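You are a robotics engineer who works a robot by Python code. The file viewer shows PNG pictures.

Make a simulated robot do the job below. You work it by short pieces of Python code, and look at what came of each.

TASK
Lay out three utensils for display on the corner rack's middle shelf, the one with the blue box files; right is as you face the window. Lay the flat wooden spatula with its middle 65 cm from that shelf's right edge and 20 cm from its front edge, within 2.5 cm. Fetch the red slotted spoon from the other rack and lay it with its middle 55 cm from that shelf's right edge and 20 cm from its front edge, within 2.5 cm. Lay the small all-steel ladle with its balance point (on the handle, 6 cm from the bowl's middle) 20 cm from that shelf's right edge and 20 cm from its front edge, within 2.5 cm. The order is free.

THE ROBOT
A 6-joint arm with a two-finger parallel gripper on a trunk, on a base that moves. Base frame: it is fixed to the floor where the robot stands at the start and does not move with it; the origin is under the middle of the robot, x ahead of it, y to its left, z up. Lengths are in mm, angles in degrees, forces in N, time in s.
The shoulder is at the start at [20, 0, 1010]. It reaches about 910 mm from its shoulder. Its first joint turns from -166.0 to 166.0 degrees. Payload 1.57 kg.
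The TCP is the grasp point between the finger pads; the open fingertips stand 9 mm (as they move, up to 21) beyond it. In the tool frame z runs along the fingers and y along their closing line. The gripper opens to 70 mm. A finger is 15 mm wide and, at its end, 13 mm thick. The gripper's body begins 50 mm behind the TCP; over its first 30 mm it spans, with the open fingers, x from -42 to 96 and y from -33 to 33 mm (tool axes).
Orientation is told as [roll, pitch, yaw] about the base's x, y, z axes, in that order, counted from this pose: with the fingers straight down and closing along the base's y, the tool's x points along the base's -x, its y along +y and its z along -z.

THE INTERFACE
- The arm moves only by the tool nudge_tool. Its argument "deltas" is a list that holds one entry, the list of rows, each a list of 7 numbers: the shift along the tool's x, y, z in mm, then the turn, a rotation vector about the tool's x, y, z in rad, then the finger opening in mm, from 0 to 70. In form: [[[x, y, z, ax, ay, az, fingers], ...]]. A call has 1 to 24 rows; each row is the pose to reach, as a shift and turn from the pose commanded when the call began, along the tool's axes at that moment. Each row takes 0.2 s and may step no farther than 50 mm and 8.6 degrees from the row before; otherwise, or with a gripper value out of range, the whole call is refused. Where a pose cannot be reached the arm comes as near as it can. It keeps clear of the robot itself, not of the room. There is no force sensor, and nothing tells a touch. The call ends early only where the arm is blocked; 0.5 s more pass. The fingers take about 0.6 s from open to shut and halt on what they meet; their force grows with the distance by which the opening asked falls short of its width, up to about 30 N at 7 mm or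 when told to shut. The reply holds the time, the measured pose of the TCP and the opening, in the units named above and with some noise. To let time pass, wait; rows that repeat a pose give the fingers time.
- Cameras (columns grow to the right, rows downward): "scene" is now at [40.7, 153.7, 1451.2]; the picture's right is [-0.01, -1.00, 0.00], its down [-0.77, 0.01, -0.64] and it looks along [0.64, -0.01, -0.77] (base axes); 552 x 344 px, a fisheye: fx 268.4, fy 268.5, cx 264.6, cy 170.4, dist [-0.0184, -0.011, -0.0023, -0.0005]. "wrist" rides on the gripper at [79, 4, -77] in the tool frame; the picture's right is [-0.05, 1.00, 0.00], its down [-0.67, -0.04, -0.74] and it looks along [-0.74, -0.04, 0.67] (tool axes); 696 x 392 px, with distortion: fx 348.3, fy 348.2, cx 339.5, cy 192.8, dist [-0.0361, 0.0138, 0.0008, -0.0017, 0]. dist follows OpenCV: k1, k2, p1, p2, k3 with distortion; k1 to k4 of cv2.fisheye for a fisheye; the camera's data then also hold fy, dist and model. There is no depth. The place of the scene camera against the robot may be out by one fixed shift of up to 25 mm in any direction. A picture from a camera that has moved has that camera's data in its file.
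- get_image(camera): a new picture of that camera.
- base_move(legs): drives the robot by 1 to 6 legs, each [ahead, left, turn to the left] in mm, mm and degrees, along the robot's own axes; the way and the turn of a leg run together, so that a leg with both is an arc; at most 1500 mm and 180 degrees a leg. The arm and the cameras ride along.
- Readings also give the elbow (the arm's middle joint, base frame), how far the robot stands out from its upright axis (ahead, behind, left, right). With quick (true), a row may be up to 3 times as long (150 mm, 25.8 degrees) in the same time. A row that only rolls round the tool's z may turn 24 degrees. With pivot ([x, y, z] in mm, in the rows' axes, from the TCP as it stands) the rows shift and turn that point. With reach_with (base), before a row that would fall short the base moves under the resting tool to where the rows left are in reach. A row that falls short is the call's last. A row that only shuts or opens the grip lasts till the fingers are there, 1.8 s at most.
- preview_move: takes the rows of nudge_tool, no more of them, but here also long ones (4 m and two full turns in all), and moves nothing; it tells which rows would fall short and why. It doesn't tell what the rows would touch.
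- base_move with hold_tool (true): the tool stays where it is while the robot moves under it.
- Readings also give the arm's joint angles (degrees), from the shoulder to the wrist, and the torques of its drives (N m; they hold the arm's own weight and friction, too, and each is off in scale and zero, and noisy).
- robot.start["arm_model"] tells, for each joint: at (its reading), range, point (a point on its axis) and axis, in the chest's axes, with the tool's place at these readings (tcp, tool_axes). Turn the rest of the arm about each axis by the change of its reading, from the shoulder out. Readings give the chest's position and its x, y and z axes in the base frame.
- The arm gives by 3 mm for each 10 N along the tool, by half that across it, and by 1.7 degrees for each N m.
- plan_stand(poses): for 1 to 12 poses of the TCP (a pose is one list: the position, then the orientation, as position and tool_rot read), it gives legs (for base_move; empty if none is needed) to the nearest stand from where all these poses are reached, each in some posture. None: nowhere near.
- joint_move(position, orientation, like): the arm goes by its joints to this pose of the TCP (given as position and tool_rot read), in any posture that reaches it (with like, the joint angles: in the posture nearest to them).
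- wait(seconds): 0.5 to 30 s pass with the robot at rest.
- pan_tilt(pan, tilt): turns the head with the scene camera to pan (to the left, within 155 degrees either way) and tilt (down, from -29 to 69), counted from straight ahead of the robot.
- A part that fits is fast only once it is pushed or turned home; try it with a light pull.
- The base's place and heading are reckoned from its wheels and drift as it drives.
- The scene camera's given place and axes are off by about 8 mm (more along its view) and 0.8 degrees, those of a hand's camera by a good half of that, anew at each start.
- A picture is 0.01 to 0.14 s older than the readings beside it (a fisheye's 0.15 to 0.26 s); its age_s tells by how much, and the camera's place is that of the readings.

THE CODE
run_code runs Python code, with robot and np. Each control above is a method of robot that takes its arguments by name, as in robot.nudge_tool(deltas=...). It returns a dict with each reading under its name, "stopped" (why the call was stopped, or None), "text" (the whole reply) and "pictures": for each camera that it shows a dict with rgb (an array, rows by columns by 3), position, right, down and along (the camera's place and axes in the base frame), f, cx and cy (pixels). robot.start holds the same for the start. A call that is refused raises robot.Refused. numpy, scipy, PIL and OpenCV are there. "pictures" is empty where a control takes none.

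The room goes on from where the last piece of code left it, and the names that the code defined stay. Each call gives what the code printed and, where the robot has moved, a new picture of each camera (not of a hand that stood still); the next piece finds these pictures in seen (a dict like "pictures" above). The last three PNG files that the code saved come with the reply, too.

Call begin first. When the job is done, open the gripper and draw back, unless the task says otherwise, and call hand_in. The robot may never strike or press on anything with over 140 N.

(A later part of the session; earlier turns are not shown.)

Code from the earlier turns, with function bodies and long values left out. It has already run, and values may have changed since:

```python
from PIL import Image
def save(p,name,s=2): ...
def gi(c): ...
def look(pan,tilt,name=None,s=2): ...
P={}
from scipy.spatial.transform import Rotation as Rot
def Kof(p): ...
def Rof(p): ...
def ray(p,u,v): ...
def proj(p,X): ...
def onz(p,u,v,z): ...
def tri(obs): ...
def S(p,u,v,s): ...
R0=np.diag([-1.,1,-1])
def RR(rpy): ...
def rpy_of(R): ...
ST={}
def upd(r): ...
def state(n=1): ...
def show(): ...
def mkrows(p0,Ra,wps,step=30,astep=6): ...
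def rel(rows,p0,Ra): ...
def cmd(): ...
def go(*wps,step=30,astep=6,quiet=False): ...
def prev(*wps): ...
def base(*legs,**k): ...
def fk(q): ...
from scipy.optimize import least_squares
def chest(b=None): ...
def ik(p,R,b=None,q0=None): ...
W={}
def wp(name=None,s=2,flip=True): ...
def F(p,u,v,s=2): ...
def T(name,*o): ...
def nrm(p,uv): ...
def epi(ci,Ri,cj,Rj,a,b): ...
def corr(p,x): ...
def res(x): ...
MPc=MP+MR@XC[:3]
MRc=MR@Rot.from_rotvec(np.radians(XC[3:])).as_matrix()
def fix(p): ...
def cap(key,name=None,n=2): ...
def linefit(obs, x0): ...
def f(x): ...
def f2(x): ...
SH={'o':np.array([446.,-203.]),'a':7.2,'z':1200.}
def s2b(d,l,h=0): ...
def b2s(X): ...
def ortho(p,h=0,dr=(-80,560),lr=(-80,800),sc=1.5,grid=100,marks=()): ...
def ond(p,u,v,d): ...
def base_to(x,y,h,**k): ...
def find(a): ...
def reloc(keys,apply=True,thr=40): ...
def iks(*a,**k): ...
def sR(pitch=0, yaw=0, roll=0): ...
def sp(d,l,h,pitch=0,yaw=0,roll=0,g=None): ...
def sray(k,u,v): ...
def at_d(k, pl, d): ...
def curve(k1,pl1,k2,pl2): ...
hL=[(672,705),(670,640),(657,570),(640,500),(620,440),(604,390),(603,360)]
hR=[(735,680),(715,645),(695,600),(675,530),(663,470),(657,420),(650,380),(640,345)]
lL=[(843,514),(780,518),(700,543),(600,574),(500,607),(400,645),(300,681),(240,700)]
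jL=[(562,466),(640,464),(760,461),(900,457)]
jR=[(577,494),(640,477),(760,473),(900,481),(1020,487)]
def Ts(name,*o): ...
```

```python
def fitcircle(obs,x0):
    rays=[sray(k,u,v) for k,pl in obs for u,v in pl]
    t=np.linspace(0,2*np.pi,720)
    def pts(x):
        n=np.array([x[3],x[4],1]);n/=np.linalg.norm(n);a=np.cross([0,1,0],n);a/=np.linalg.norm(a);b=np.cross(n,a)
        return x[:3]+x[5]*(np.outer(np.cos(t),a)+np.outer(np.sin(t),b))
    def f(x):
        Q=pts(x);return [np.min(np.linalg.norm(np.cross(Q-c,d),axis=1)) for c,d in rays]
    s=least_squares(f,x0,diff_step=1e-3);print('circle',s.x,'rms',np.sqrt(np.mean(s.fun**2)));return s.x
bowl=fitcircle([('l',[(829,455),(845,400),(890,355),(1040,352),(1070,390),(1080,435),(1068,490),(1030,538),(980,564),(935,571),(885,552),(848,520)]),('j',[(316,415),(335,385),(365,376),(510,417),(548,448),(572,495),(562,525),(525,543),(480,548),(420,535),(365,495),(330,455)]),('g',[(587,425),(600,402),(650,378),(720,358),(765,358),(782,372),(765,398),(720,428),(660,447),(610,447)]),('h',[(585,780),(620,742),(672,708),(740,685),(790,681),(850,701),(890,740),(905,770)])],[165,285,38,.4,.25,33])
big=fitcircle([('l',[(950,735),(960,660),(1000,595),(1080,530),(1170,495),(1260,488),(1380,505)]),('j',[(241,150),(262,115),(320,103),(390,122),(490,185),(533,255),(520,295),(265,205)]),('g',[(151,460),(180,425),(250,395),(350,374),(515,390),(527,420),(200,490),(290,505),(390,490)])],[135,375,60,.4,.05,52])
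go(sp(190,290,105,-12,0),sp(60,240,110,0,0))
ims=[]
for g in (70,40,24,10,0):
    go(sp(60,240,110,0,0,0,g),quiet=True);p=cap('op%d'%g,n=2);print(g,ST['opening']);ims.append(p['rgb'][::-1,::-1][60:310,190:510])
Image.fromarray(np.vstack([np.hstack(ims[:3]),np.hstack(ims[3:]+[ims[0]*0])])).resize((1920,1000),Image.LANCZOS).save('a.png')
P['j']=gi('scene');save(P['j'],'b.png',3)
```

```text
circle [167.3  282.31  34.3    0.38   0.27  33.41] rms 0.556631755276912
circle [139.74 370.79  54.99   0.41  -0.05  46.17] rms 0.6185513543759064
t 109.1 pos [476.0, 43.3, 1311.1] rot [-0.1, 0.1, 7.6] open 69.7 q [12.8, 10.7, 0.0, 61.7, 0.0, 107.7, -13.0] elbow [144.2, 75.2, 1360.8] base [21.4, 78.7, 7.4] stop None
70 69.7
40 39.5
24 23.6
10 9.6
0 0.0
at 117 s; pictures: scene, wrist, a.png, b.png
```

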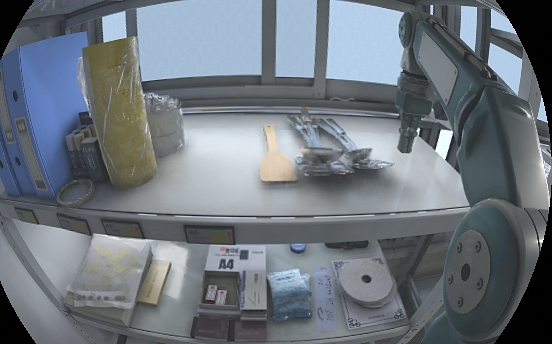

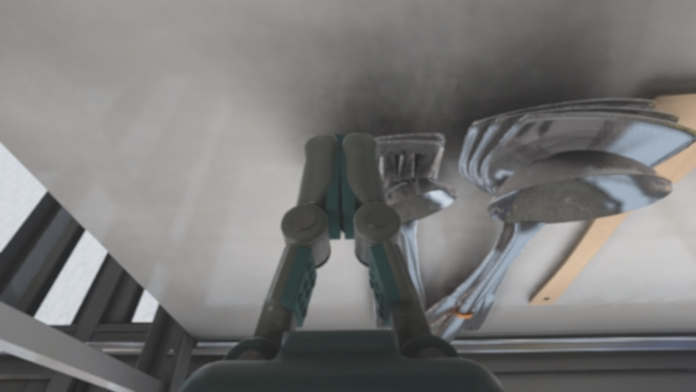

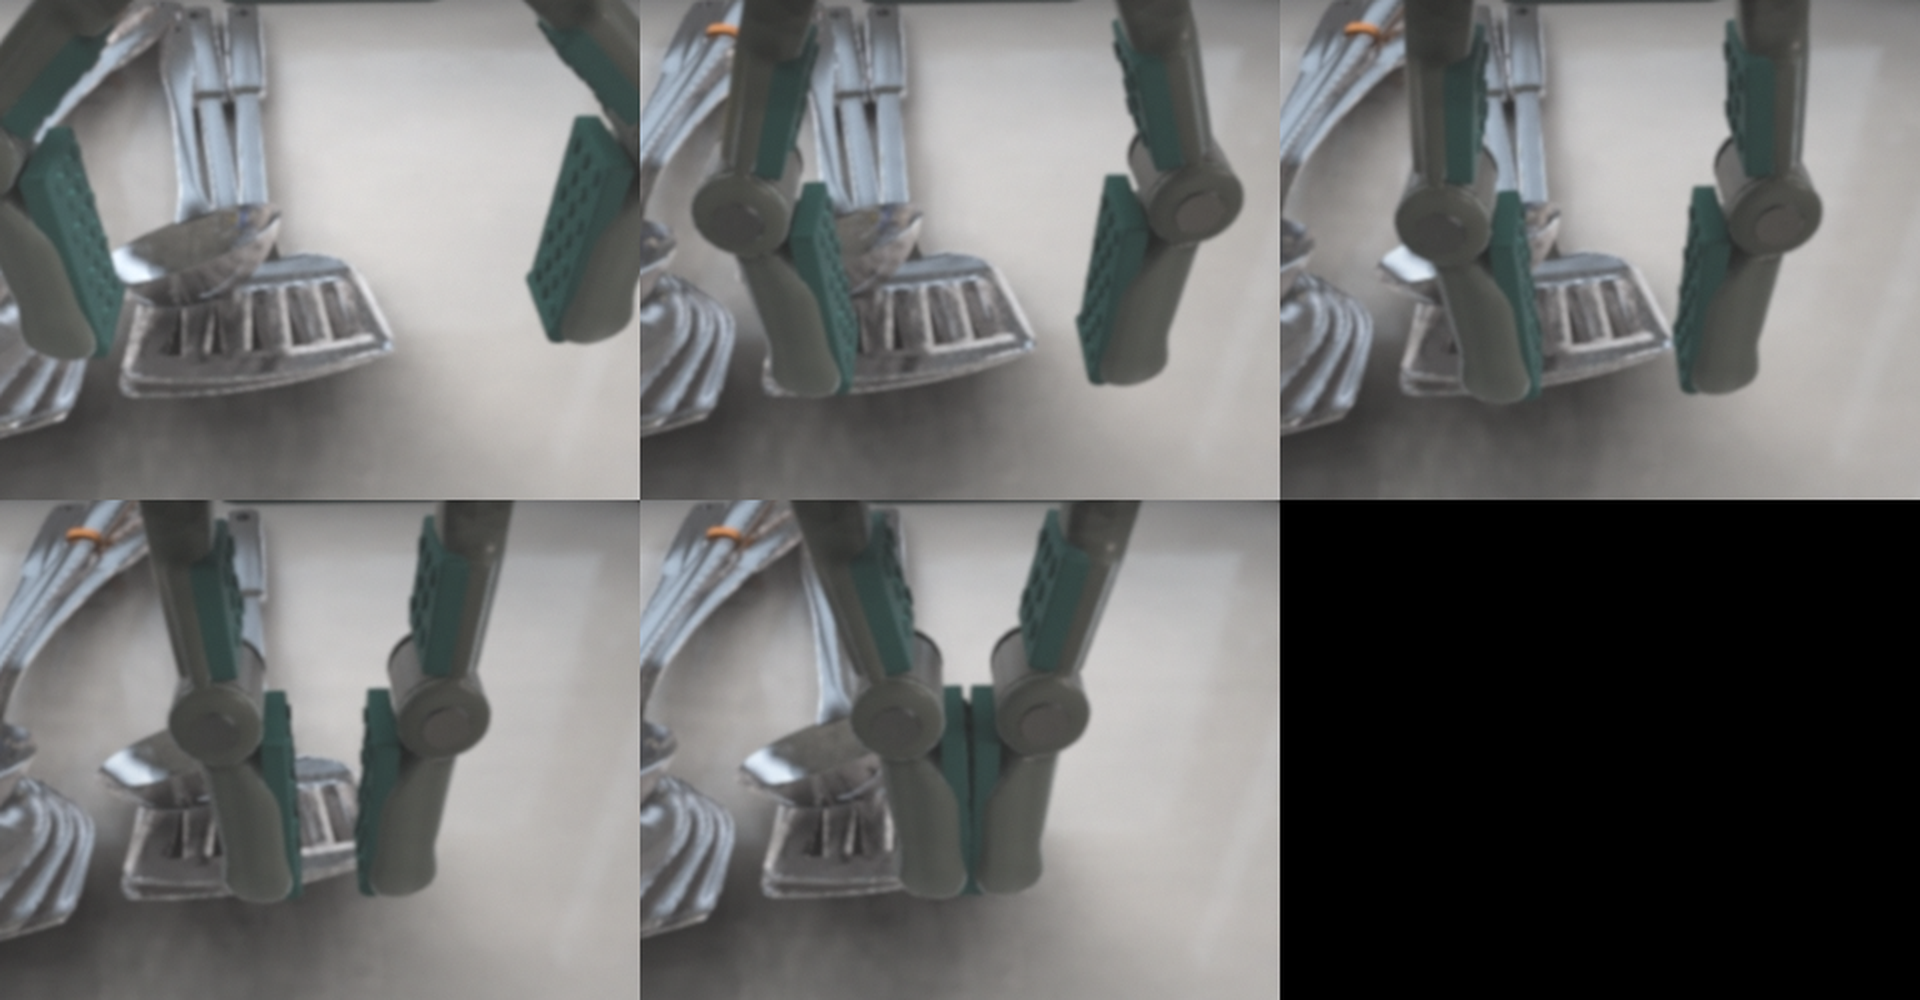

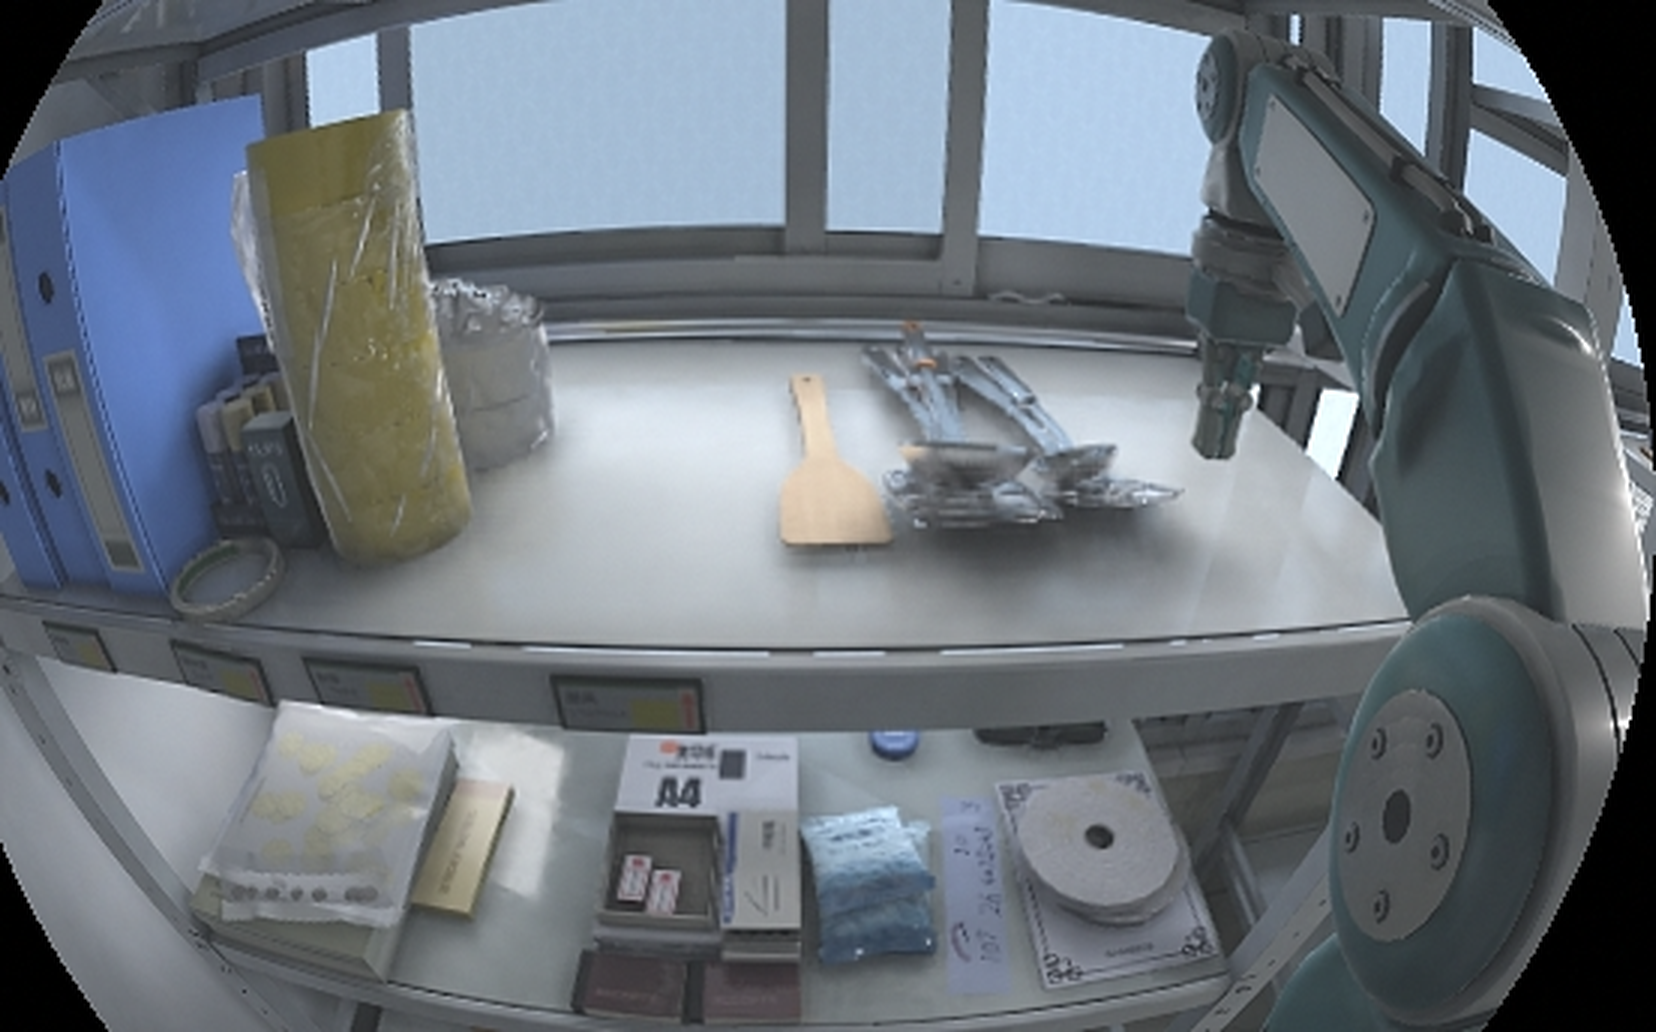

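```python
def tray(u,v):
    p={'position':MPc,'right':MRc[:,0],'down':MRc[:,1],'along':MRc[:,2],**{k:W['g'][k] for k in('f','fy','cx','cy','dist')}}
    _,uu,vv=F(p,u,v);return MPc,ray(p,uu,vv)
def onx(u,v,x):
    c,d=tray(u,v);return c+d*(x-c[0])/d[0]
print('70',onx(488,474,7.5),onx(930,460,7.5),onx(505,410,-7.5),onx(907,400,-7.5))
for g,a,b in[(40,(208,391),(452,383)),(24,(257,398),(404,392)),(10,(297,397),(362,393))]:
    print(g,onx(a[0]+380,a[1]+120,7.5),onx(b[0]+380,b[1]+120,7.5))
go(sp(60,300,110,0,0,0,70),sp(60,470,110,0,0,0,70));cap('m','a.png')
go(sp(200,470,100,-15));cap('n','b.png')
ortho(W['m'],h=6,dr=(0,450),lr=(350,800),sc=2.5,grid=50).save('c.png')
```

```text
70 [ 7.5  35.19  6.04] [  7.5  -34.51   6.27] [-7.5  35.18  6.35] [ -7.5  -34.79   6.95]
40 [ 7.5  20.79 15.87] [  7.5  -19.92  16.07]
24 [ 7.5  12.84 18.16] [  7.5  -11.97  17.98]
10 [ 7.5   6.12 18.27] [ 7.5  -4.85 17.83]
t 119.2 pos [447.1, 272.4, 1309.7] rot [0.1, 0.2, 7.4] open 69.7 q [-17.4, 12.8, 0.0, 59.0, 0.1, 108.2, 17.3] elbow [149.1, 133.6, 1353.5] base [21.5, 78.7, 7.4] stop None
t 121.7 pos [584.9, 290.6, 1297.9] rot [0.2, -14.9, 7.5] open 69.7 q [-14.4, 32.4, 0.0, 31.9, -3.5, 101.2, 13.1] elbow [252.9, 165.5, 1295.2] base [21.6, 78.7, 7.4] stop None
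at 123 s; pictures: scene, wrist, a.png, b.png, c.png
```

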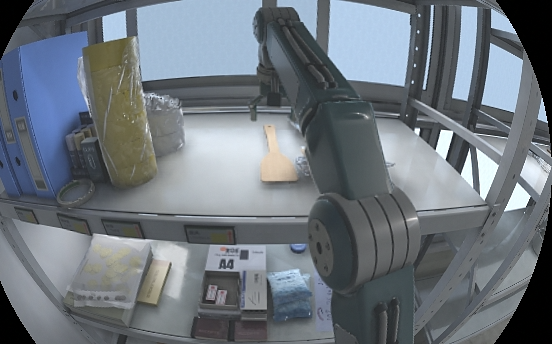

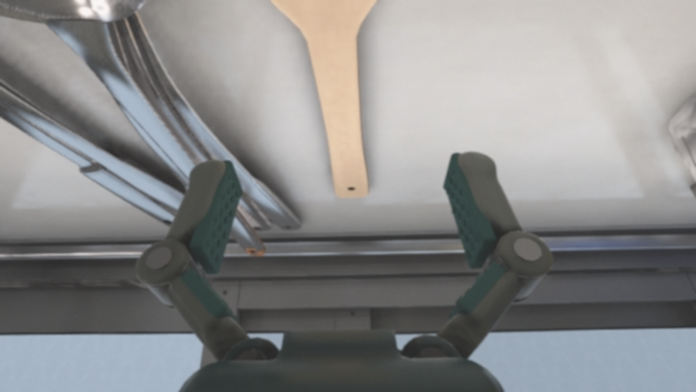

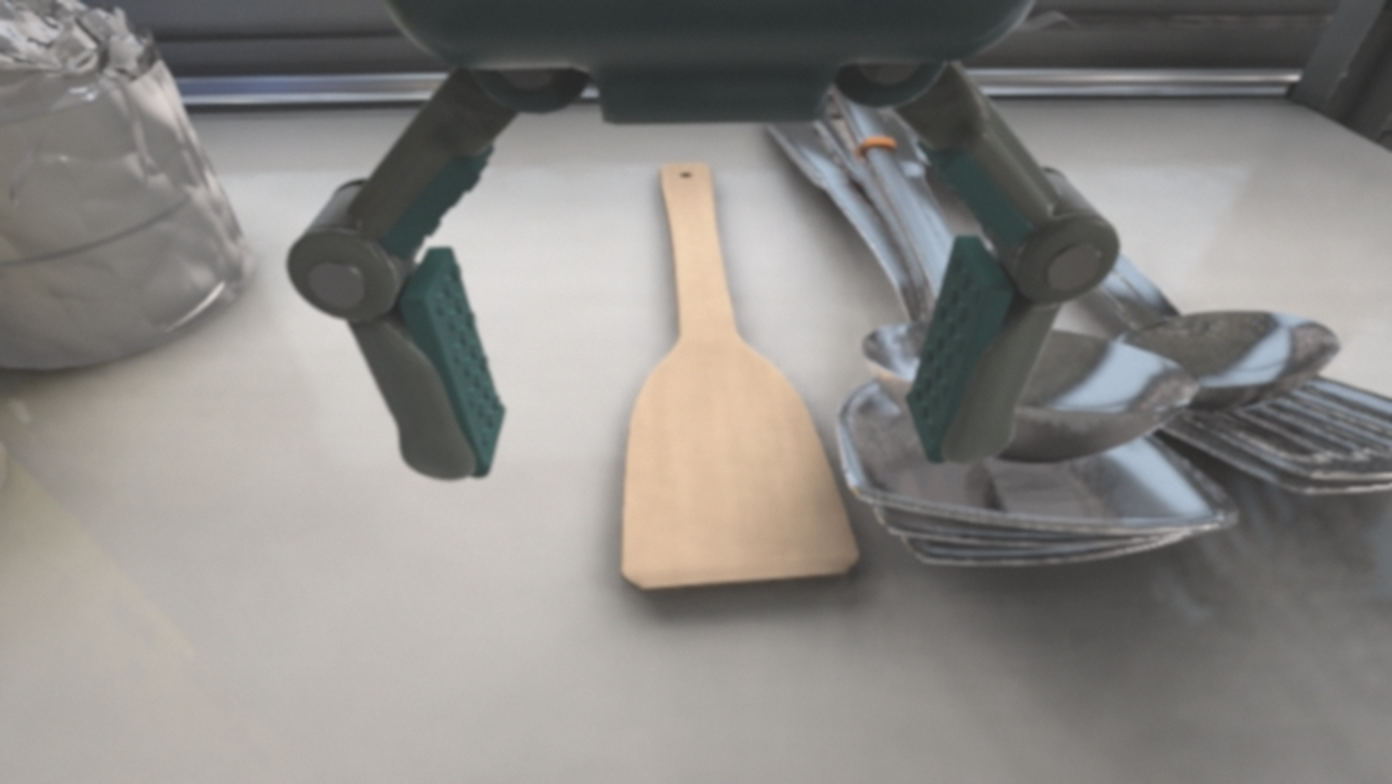

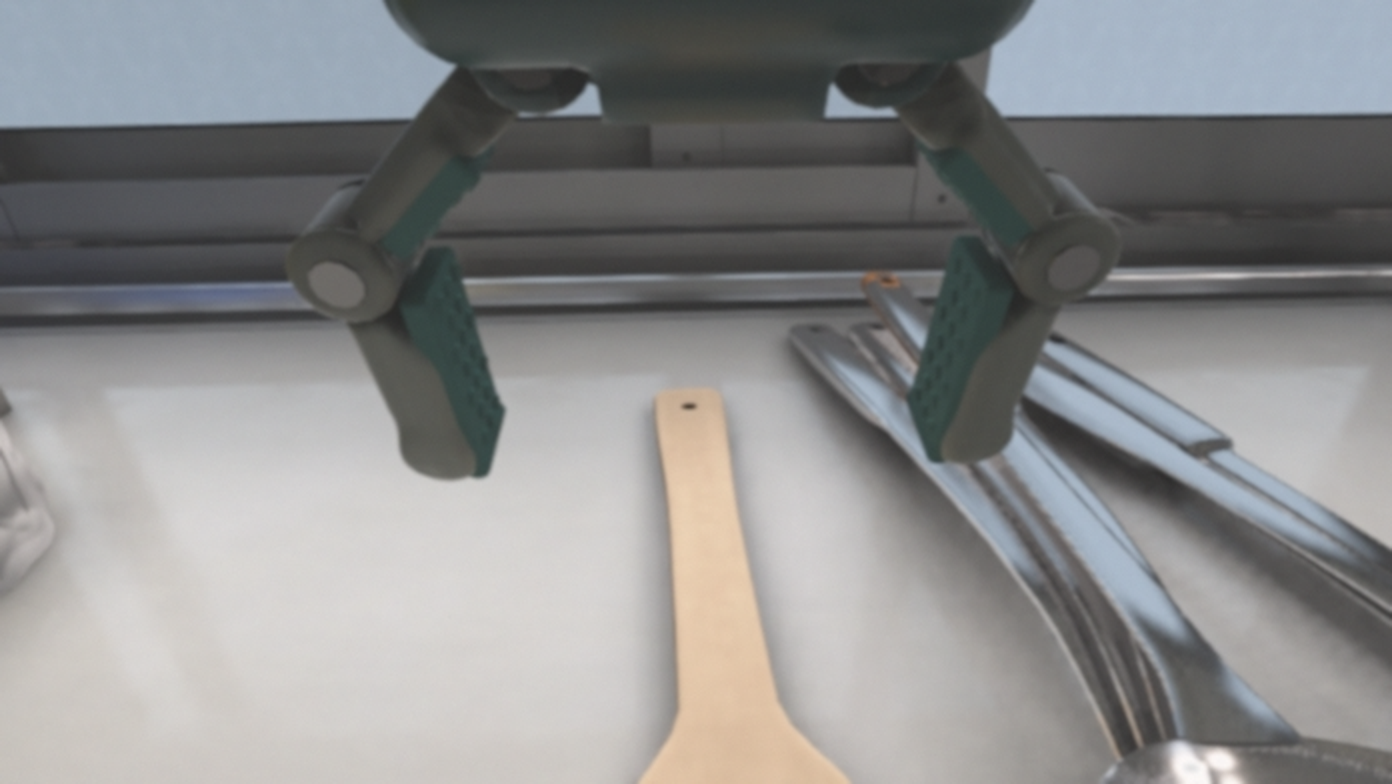

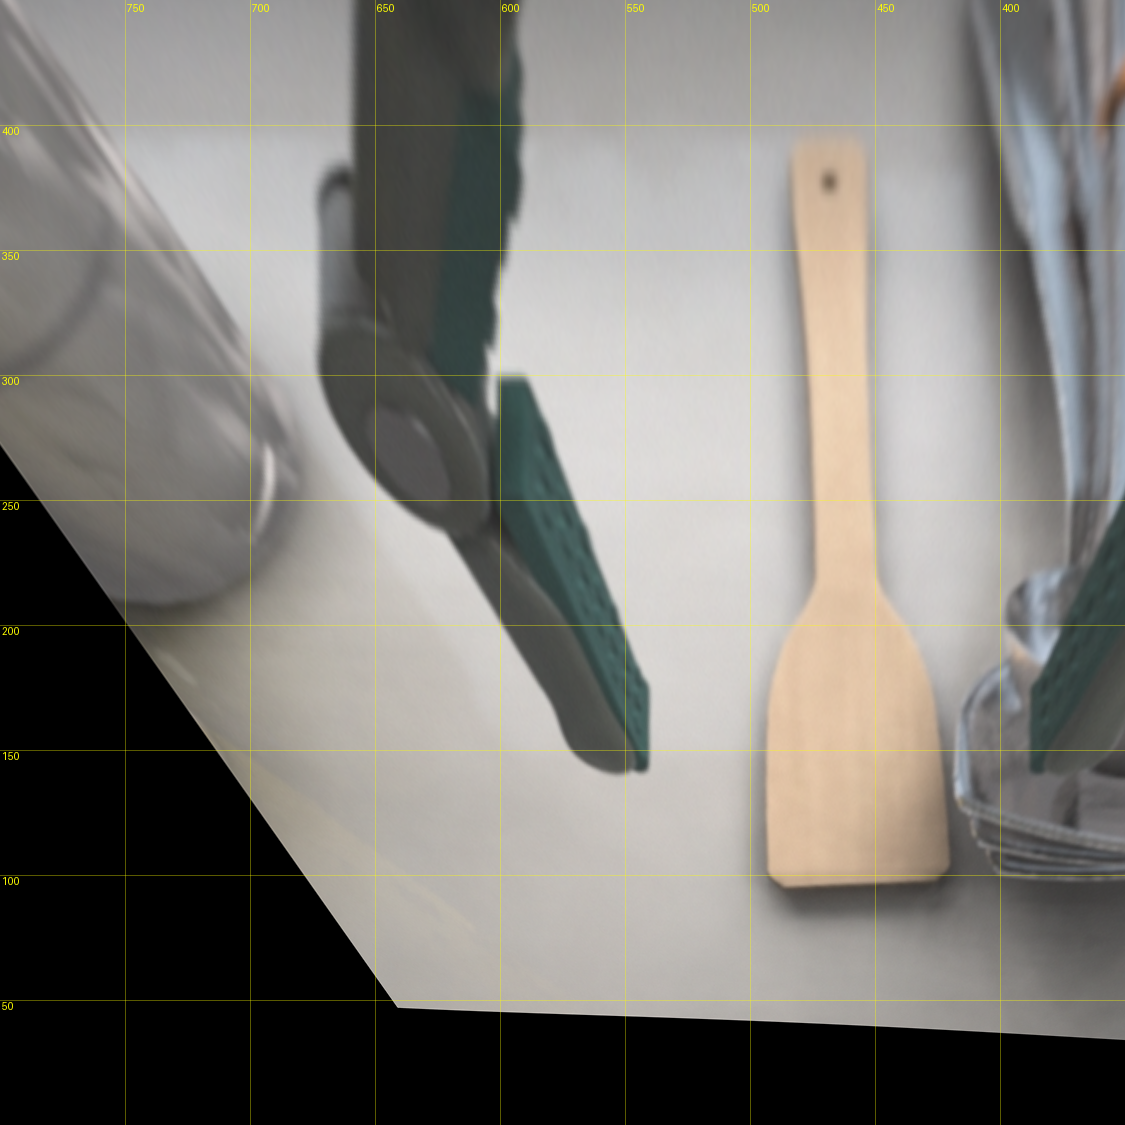

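```python
Ts('neckL',('m',680,336),('n',679,712));Ts('neckR',('m',737,333),('n',779,708))
Ts('hole',('m',685,175),('n',689,406),('j',892,274),('h',287,397))
print('R edge',curve('n',[(779,708),(760,620),(742,530),(730,460),(722,395)],'j',[(605,249),(700,258),(800,274),(920,292)]))
p=P['i'];d=ray(*S(p,1218,668,3));t=(260.9-p['position'][0])/d[0];print('wrist cap',p['position']+t*d)
for u,v in[(1300,545),(1185,665)]:
    d=ray(*S(p,u,v,3));c=np.array([260.9,-1.2,1524.6])-p['position'];print(np.linalg.norm(np.cross(c,d)))
go(sp(40,500,100,-15),sp(0,640,100,-15));cap('o','a.png')
go(sp(-30,700,100,-15,10));cap('p','b.png')
ortho(W['o'],h=0,dr=(0,450),lr=(450,900),sc=2.5,grid=50).save('c.png')
```

```text
neckL [213.56 474.21   9.34] [[0.7, 0.0], [-1.2, -0.0]]
neckR [212.61 450.6   10.59] [[0.8, -0.2], [-1.5, 0.3]]
hole [373.67 469.25   7.73] [[0.5, 0.2], [-0.3, 1.4], [1.0, -1.1], [0.1, 0.2]]
R edge [[215.9 450.7   6.3]
 [228.9 451.5   6.9]
 [243.8 452.3   7.5]
 [261.2 453.1   8.3]
 [283.1 453.9   8. ]
 [303.  454.3   7.9]
 [326.  454.8   7.9]
 [350.2 454.8   8.3]
 [378.6 454.7   8.8]]
wrist cap [ 260.9    39.72 1541.98]
51.63223615531028
48.57183560635231
t 125.4 pos [363.4, 431.5, 1300.0] rot [-0.2, -14.8, 7.5] open 69.7 q [-43.9, 9.6, 0.0, 66.0, -10.3, 93.4, 42.1] elbow [100.7, 161.0, 1362.2] base [20.9, 78.3, 7.8] stop None
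t 127.6 pos [326.9, 489.3, 1298.6] rot [-2.9, -14.6, 17.8] open 69.7 q [-51.9, 14.6, 0.0, 59.5, -11.8, 96.6, 39.6] elbow [108.8, 193.4, 1353.0] base [20.9, 78.4, 7.8] stop None
at 129 s; pictures: scene, wrist, a.png, b.png, c.png
```

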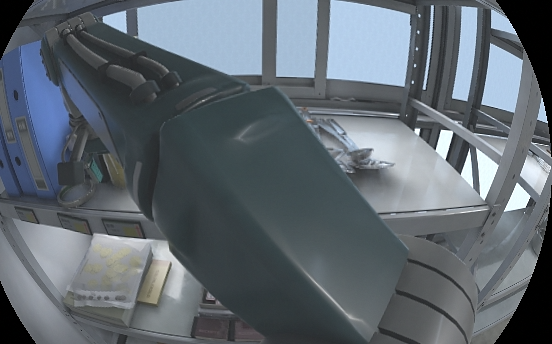

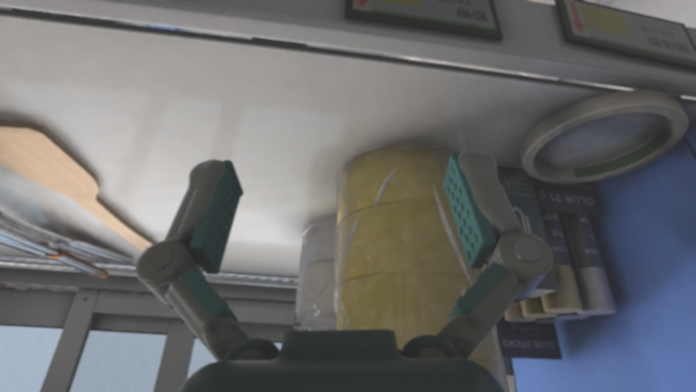

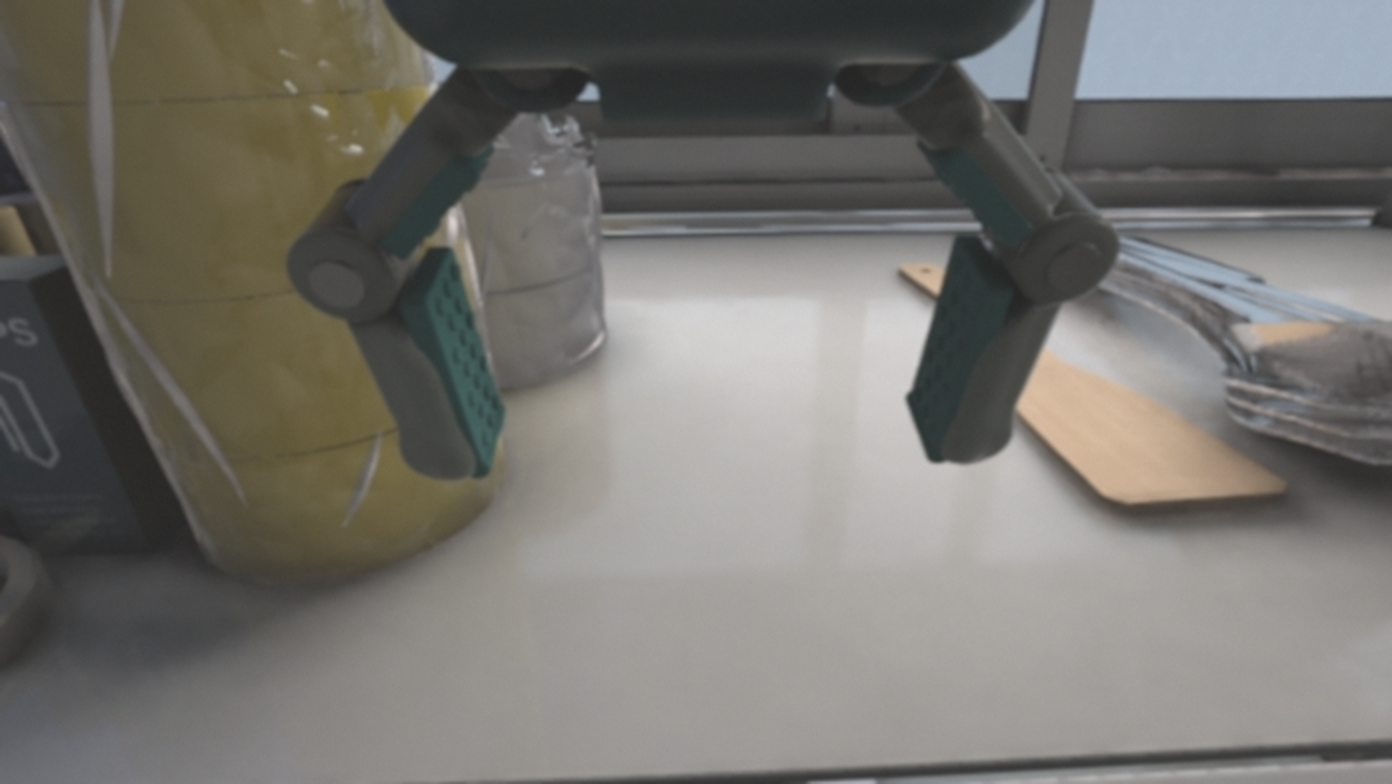

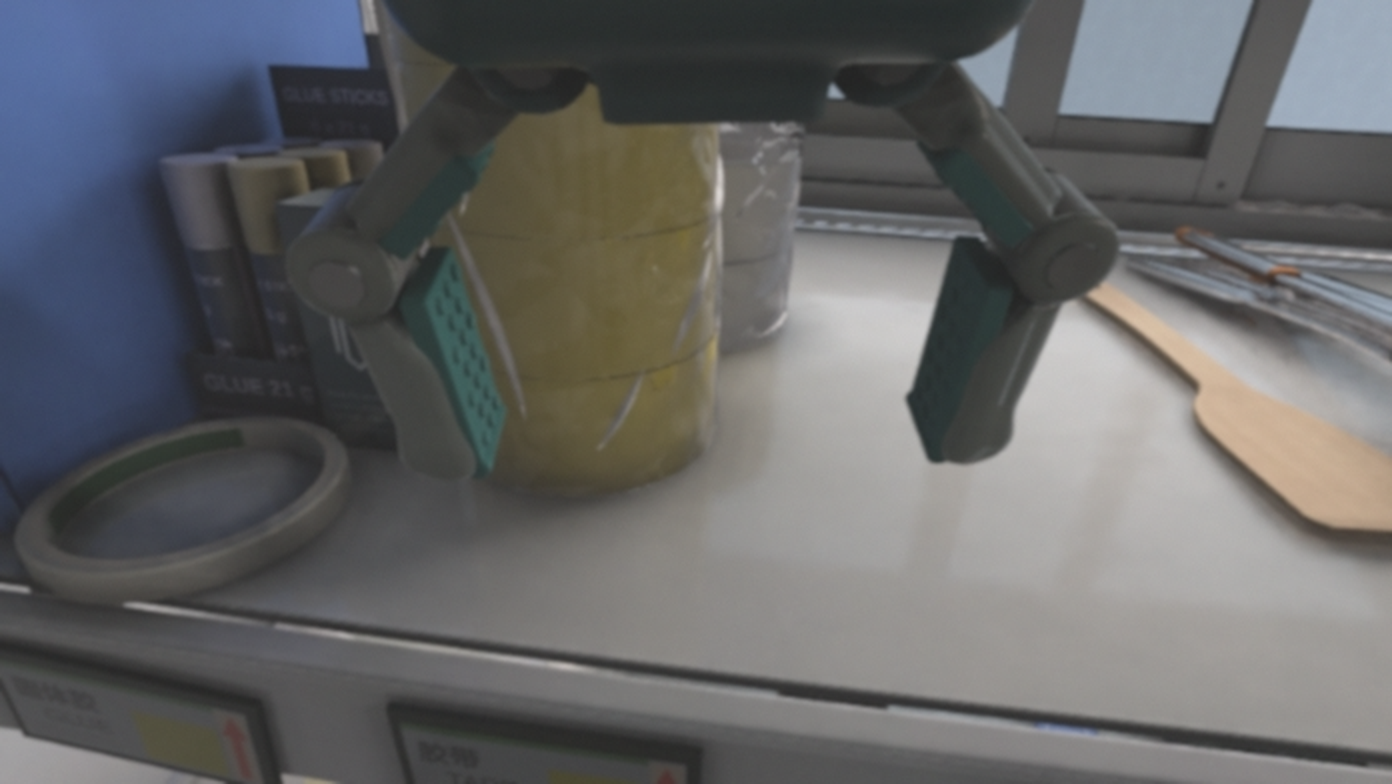

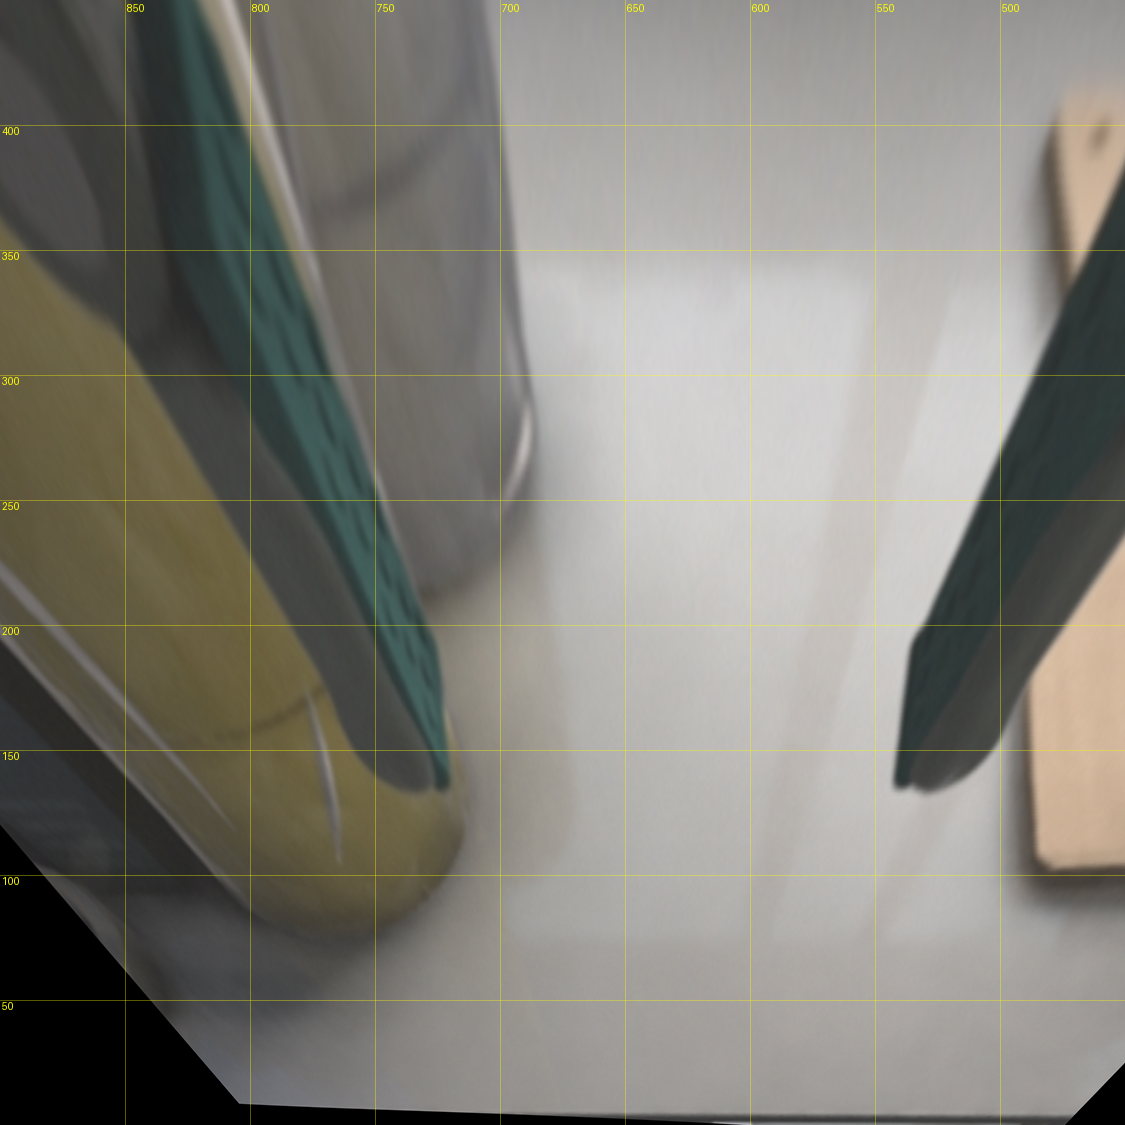

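```python
go(sp(-60,600,105,-10),sp(-100,340,120,0),step=22)
def base_s(d,l):
    X=s2b(d,l);m=base_to(X[0],X[1],SH['a']);print(np.round(m,1))
    base([m[0],m[1],0]);print('base in shelf frame',b2s(ST['robot x, y, heading'])[:2])
base_s(-375,490)
cap('q');go(sp(-80,400,120,0),step=22);cap('r','a.png');reloc(['q','r'])
print(b2s(ST['robot x, y, heading'])[:2])
iks(235,463,22,-15);iks(195,645,22,-15);iks(195,645,50,-15);iks(235,463,50,-15)
```

```text
t 132.9 pos [304.4, 123.4, 1318.9] rot [0.1, -0.1, 7.4] open 69.7 q [-0.9, -16.3, 0.0, 88.7, 0.2, 107.4, 0.8] elbow [-23.5, 74.2, 1369.5] base [20.9, 78.4, 7.8] stop None
[ 12.6 159.5  -0.3]
t 134.9 pos [295.4, 289.2, 1319.9] rot [0.0, -0.1, 7.5] open 69.7 q [-0.4, -16.3, 0.0, 88.7, 0.3, 107.4, 0.4] elbow [-31.1, 237.8, 1365.5] base [9.9, 244.3, 7.3] stop None
base in shelf frame [-376.06  496.31]
t 138.4 pos [317.0, 186.7, 1317.5] rot [0.2, -0.1, 7.5] open 69.7 q [19.5, -12.9, 0.0, 86.2, 0.4, 106.7, -19.5] elbow [-9.7, 255.7, 1372.4] base [10.4, 242.4, 7.2] stop None
reloc [ 446.71 -201.32    7.4 ] n 243 inl 0.75 was [ 447.23 -198.97] 7.462245903959785
[-375.52  496.22]
(235, 463, 22, -15) {} q [ 4. 25.  0. 57.  1. 83. -4.] err 0.0 elbow [-163.  485.  122.] wrist [185. 463. 207.]
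(195, 645, 22, -15) {} q [-17.  21.   0.  63.  -4.  81.  17.] err 0.0 elbow [-192.  545.  134.] wrist [145. 645. 207.]
(195, 645, 50, -15) {} q [-17.  23.   0.  56.  -4.  86.  16.] err 0.0 elbow [-185.  547.  130.] wrist [145. 645. 235.]
(235, 463, 50, -15) {} q [ 4. 27.  0. 49.  1. 88. -4.] err 0.0 elbow [-153.  485.  115.] wrist [185. 463. 235.]
at 139 s; pictures: scene, wrist, a.png
```

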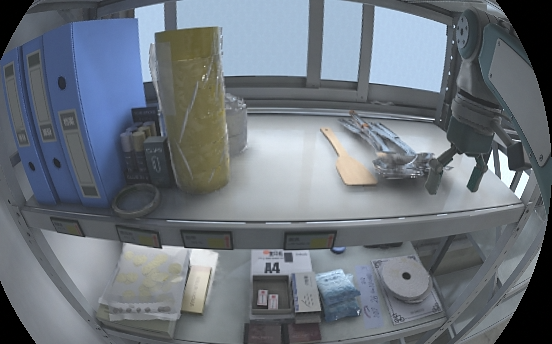

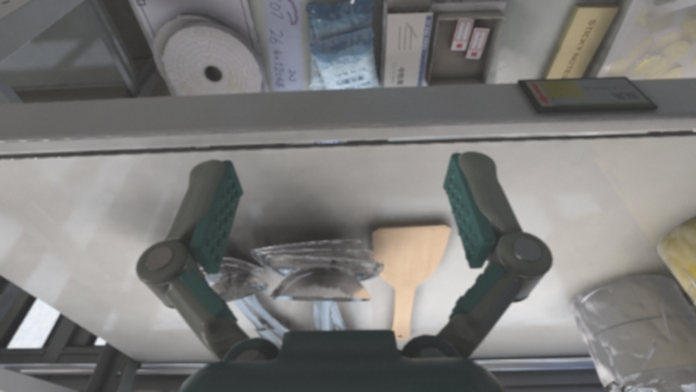

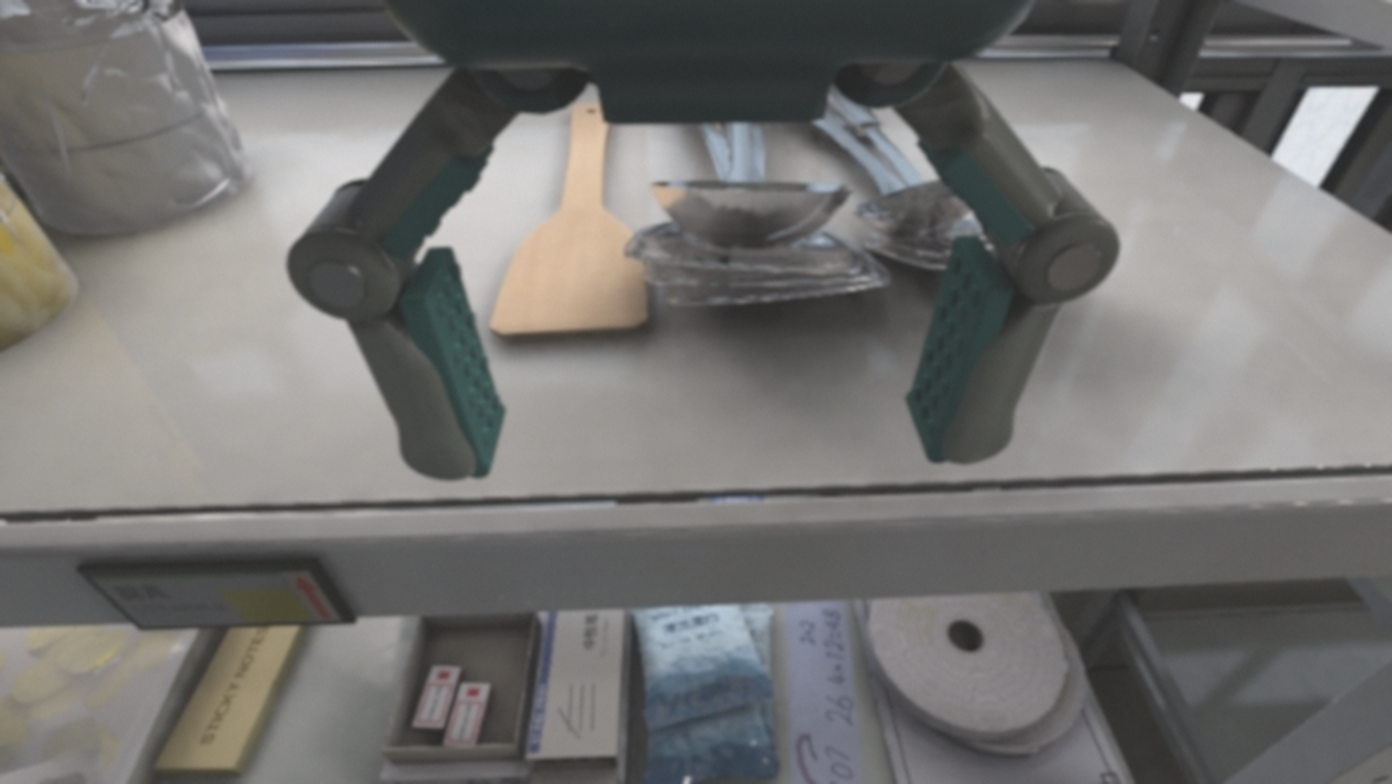

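```python
def meas(n=3):
    ps=[];ts=[];os_=[]
    for i in range(n):
        r=upd(robot.wait(seconds=0.5));ps.append(b2s(r['position']));ts.append(r['joint torques']);os_.append(r['opening'])
    return np.mean(ps,0),np.mean(ts,0),np.mean(os_)
go(sp(-40,520,105,-5,0,0,24),sp(100,540,90,-12,0,0,24),sp(230,540,50,-12,0,0,24),step=22)
go(sp(230,540,32,-12),step=8)
prev_z=None
for h in (30,28,26,24,23,22,21,20,19,18,17):
    go(sp(230,540,h,-12),quiet=True);m=meas();print(h,m[0],m[1],m[2])
    if m[0][2]-h>2.2: break
cap('s','a.png')
go(sp(230,540,45,-12),step=10)
```

```text
t 144.4 pos [605.5, 362.7, 1249.7] rot [0.4, -12.0, 7.3] open 23.6 q [-4.2, 28.2, 0.0, 47.1, -0.6, 92.5, 4.2] elbow [233.8, 290.2, 1312.0] base [10.4, 242.4, 7.2] stop None
t 145.3 pos [604.3, 362.5, 1231.6] rot [0.4, -12.0, 7.3] open 23.6 q [-4.3, 26.8, 0.0, 52.5, -0.6, 88.6, 4.3] elbow [226.6, 283.9, 1316.7] base [10.3, 242.4, 7.2] stop None
30 [230.8  539.45  28.6 ] [  0.34 -23.88   0.    -8.76  -0.05  -0.3   -0.02] 23.600000000000005
28 [228.04 540.75  28.1 ] [  0.37 -23.78   0.07  -8.78  -0.05  -0.3   -0.02] 23.600000000000005
26 [229.92 539.69  24.3 ] [  0.35 -23.85   0.05  -8.76  -0.05  -0.31  -0.02] 23.600000000000005
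24 [229.17 540.36  23.27] [  0.37 -23.72   0.04  -8.83  -0.05  -0.29  -0.01] 23.600000000000005
23 [228.95 539.99  22.67] [  0.34 -23.88   0.04  -8.88  -0.05  -0.31  -0.01] 23.600000000000005
22 [228.95 539.96  22.7 ] [  0.31 -23.85   0.06  -8.85  -0.05  -0.31  -0.01] 23.600000000000005
21 [228.86 540.81  20.83] [  0.34 -21.36   0.06  -7.8    0.01  -0.1   -0.01] 23.600000000000005
20 [228.86 540.84  20.8 ] [  0.38 -21.37   0.05  -7.48   0.03  -0.14  -0.  ] 23.600000000000005
19 [228.86 540.84  20.8 ] [  0.34 -20.     0.07  -6.72   0.04   0.08   0.  ] 23.600000000000005
18 [228.76 540.85  20.8 ] [  0.38 -18.45   0.07  -5.93   0.05   0.19  -0.01] 23.600000000000005
t 166.5 pos [605.8, 363.9, 1244.0] rot [0.1, -12.0, 7.3] open 23.6 q [-4.3, 28.0, 0.0, 48.4, -0.7, 91.5, 4.3] elbow [229.5, 289.9, 1311.0] base [10.4, 242.4, 7.2] stop None
at 167 s; pictures: scene, wrist, a.png
```

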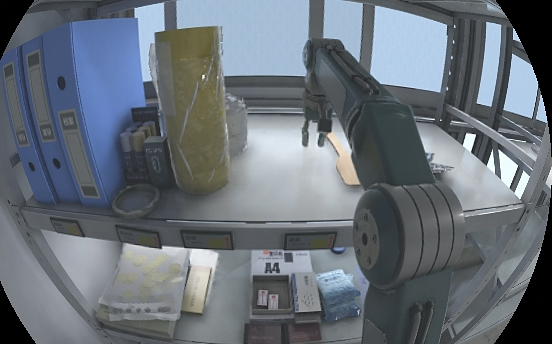

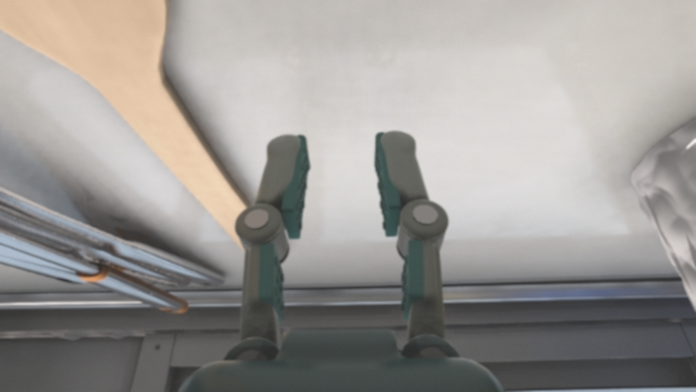

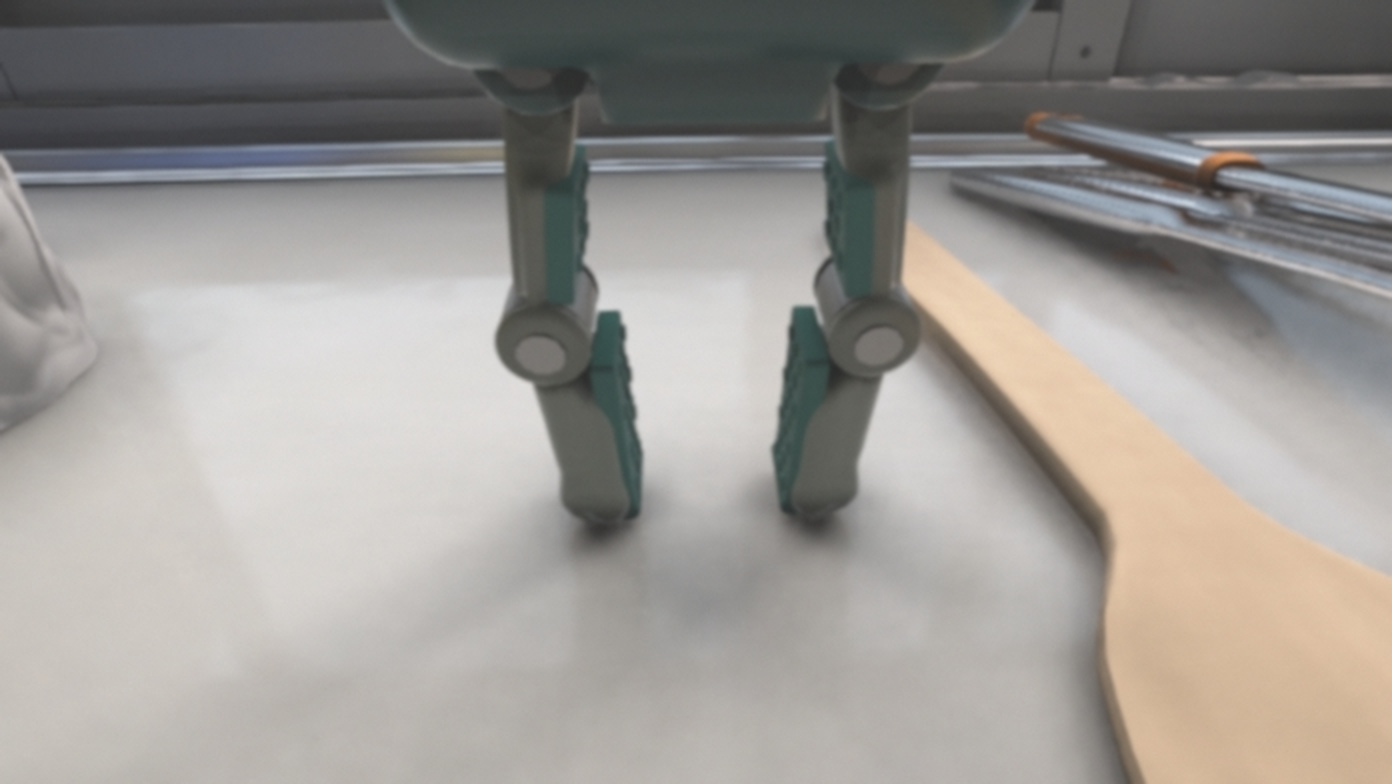

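```python
go(sp(231,520,60,-12,2.4,0,42),sp(231,463.3,60,-12,2.4,0,42),step=15)
go(sp(231,463.3,36,-12,2.4),step=8)
p=cap('t','a.png');print(meas())
ortho(p,h=7.5,dr=(150,400),lr=(380,560),sc=4,grid=10).save('b.png')
```

```text
t 168.8 pos [616.7, 288.2, 1258.2] rot [-0.1, -11.9, 9.8] open 41.4 q [3.8, 29.7, 0.0, 43.2, 1.1, 95.1, -5.9] elbow [244.3, 259.2, 1305.7] base [10.3, 242.4, 7.2] stop None
t 169.8 pos [616.2, 288.5, 1234.3] rot [-0.1, -11.9, 9.8] open 41.4 q [3.7, 27.4, 0.0, 50.9, 1.0, 89.7, -5.9] elbow [233.5, 260.3, 1312.4] base [10.3, 242.4, 7.2] stop None
(array([231.01, 463.92,  34.5 ]), array([  0.39, -24.12,   0.04,  -8.66,  -0.01,  -0.3 ,  -0.01]), np.float64(41.4))
at 172 s; pictures: scene, wrist, a.png, b.png
```

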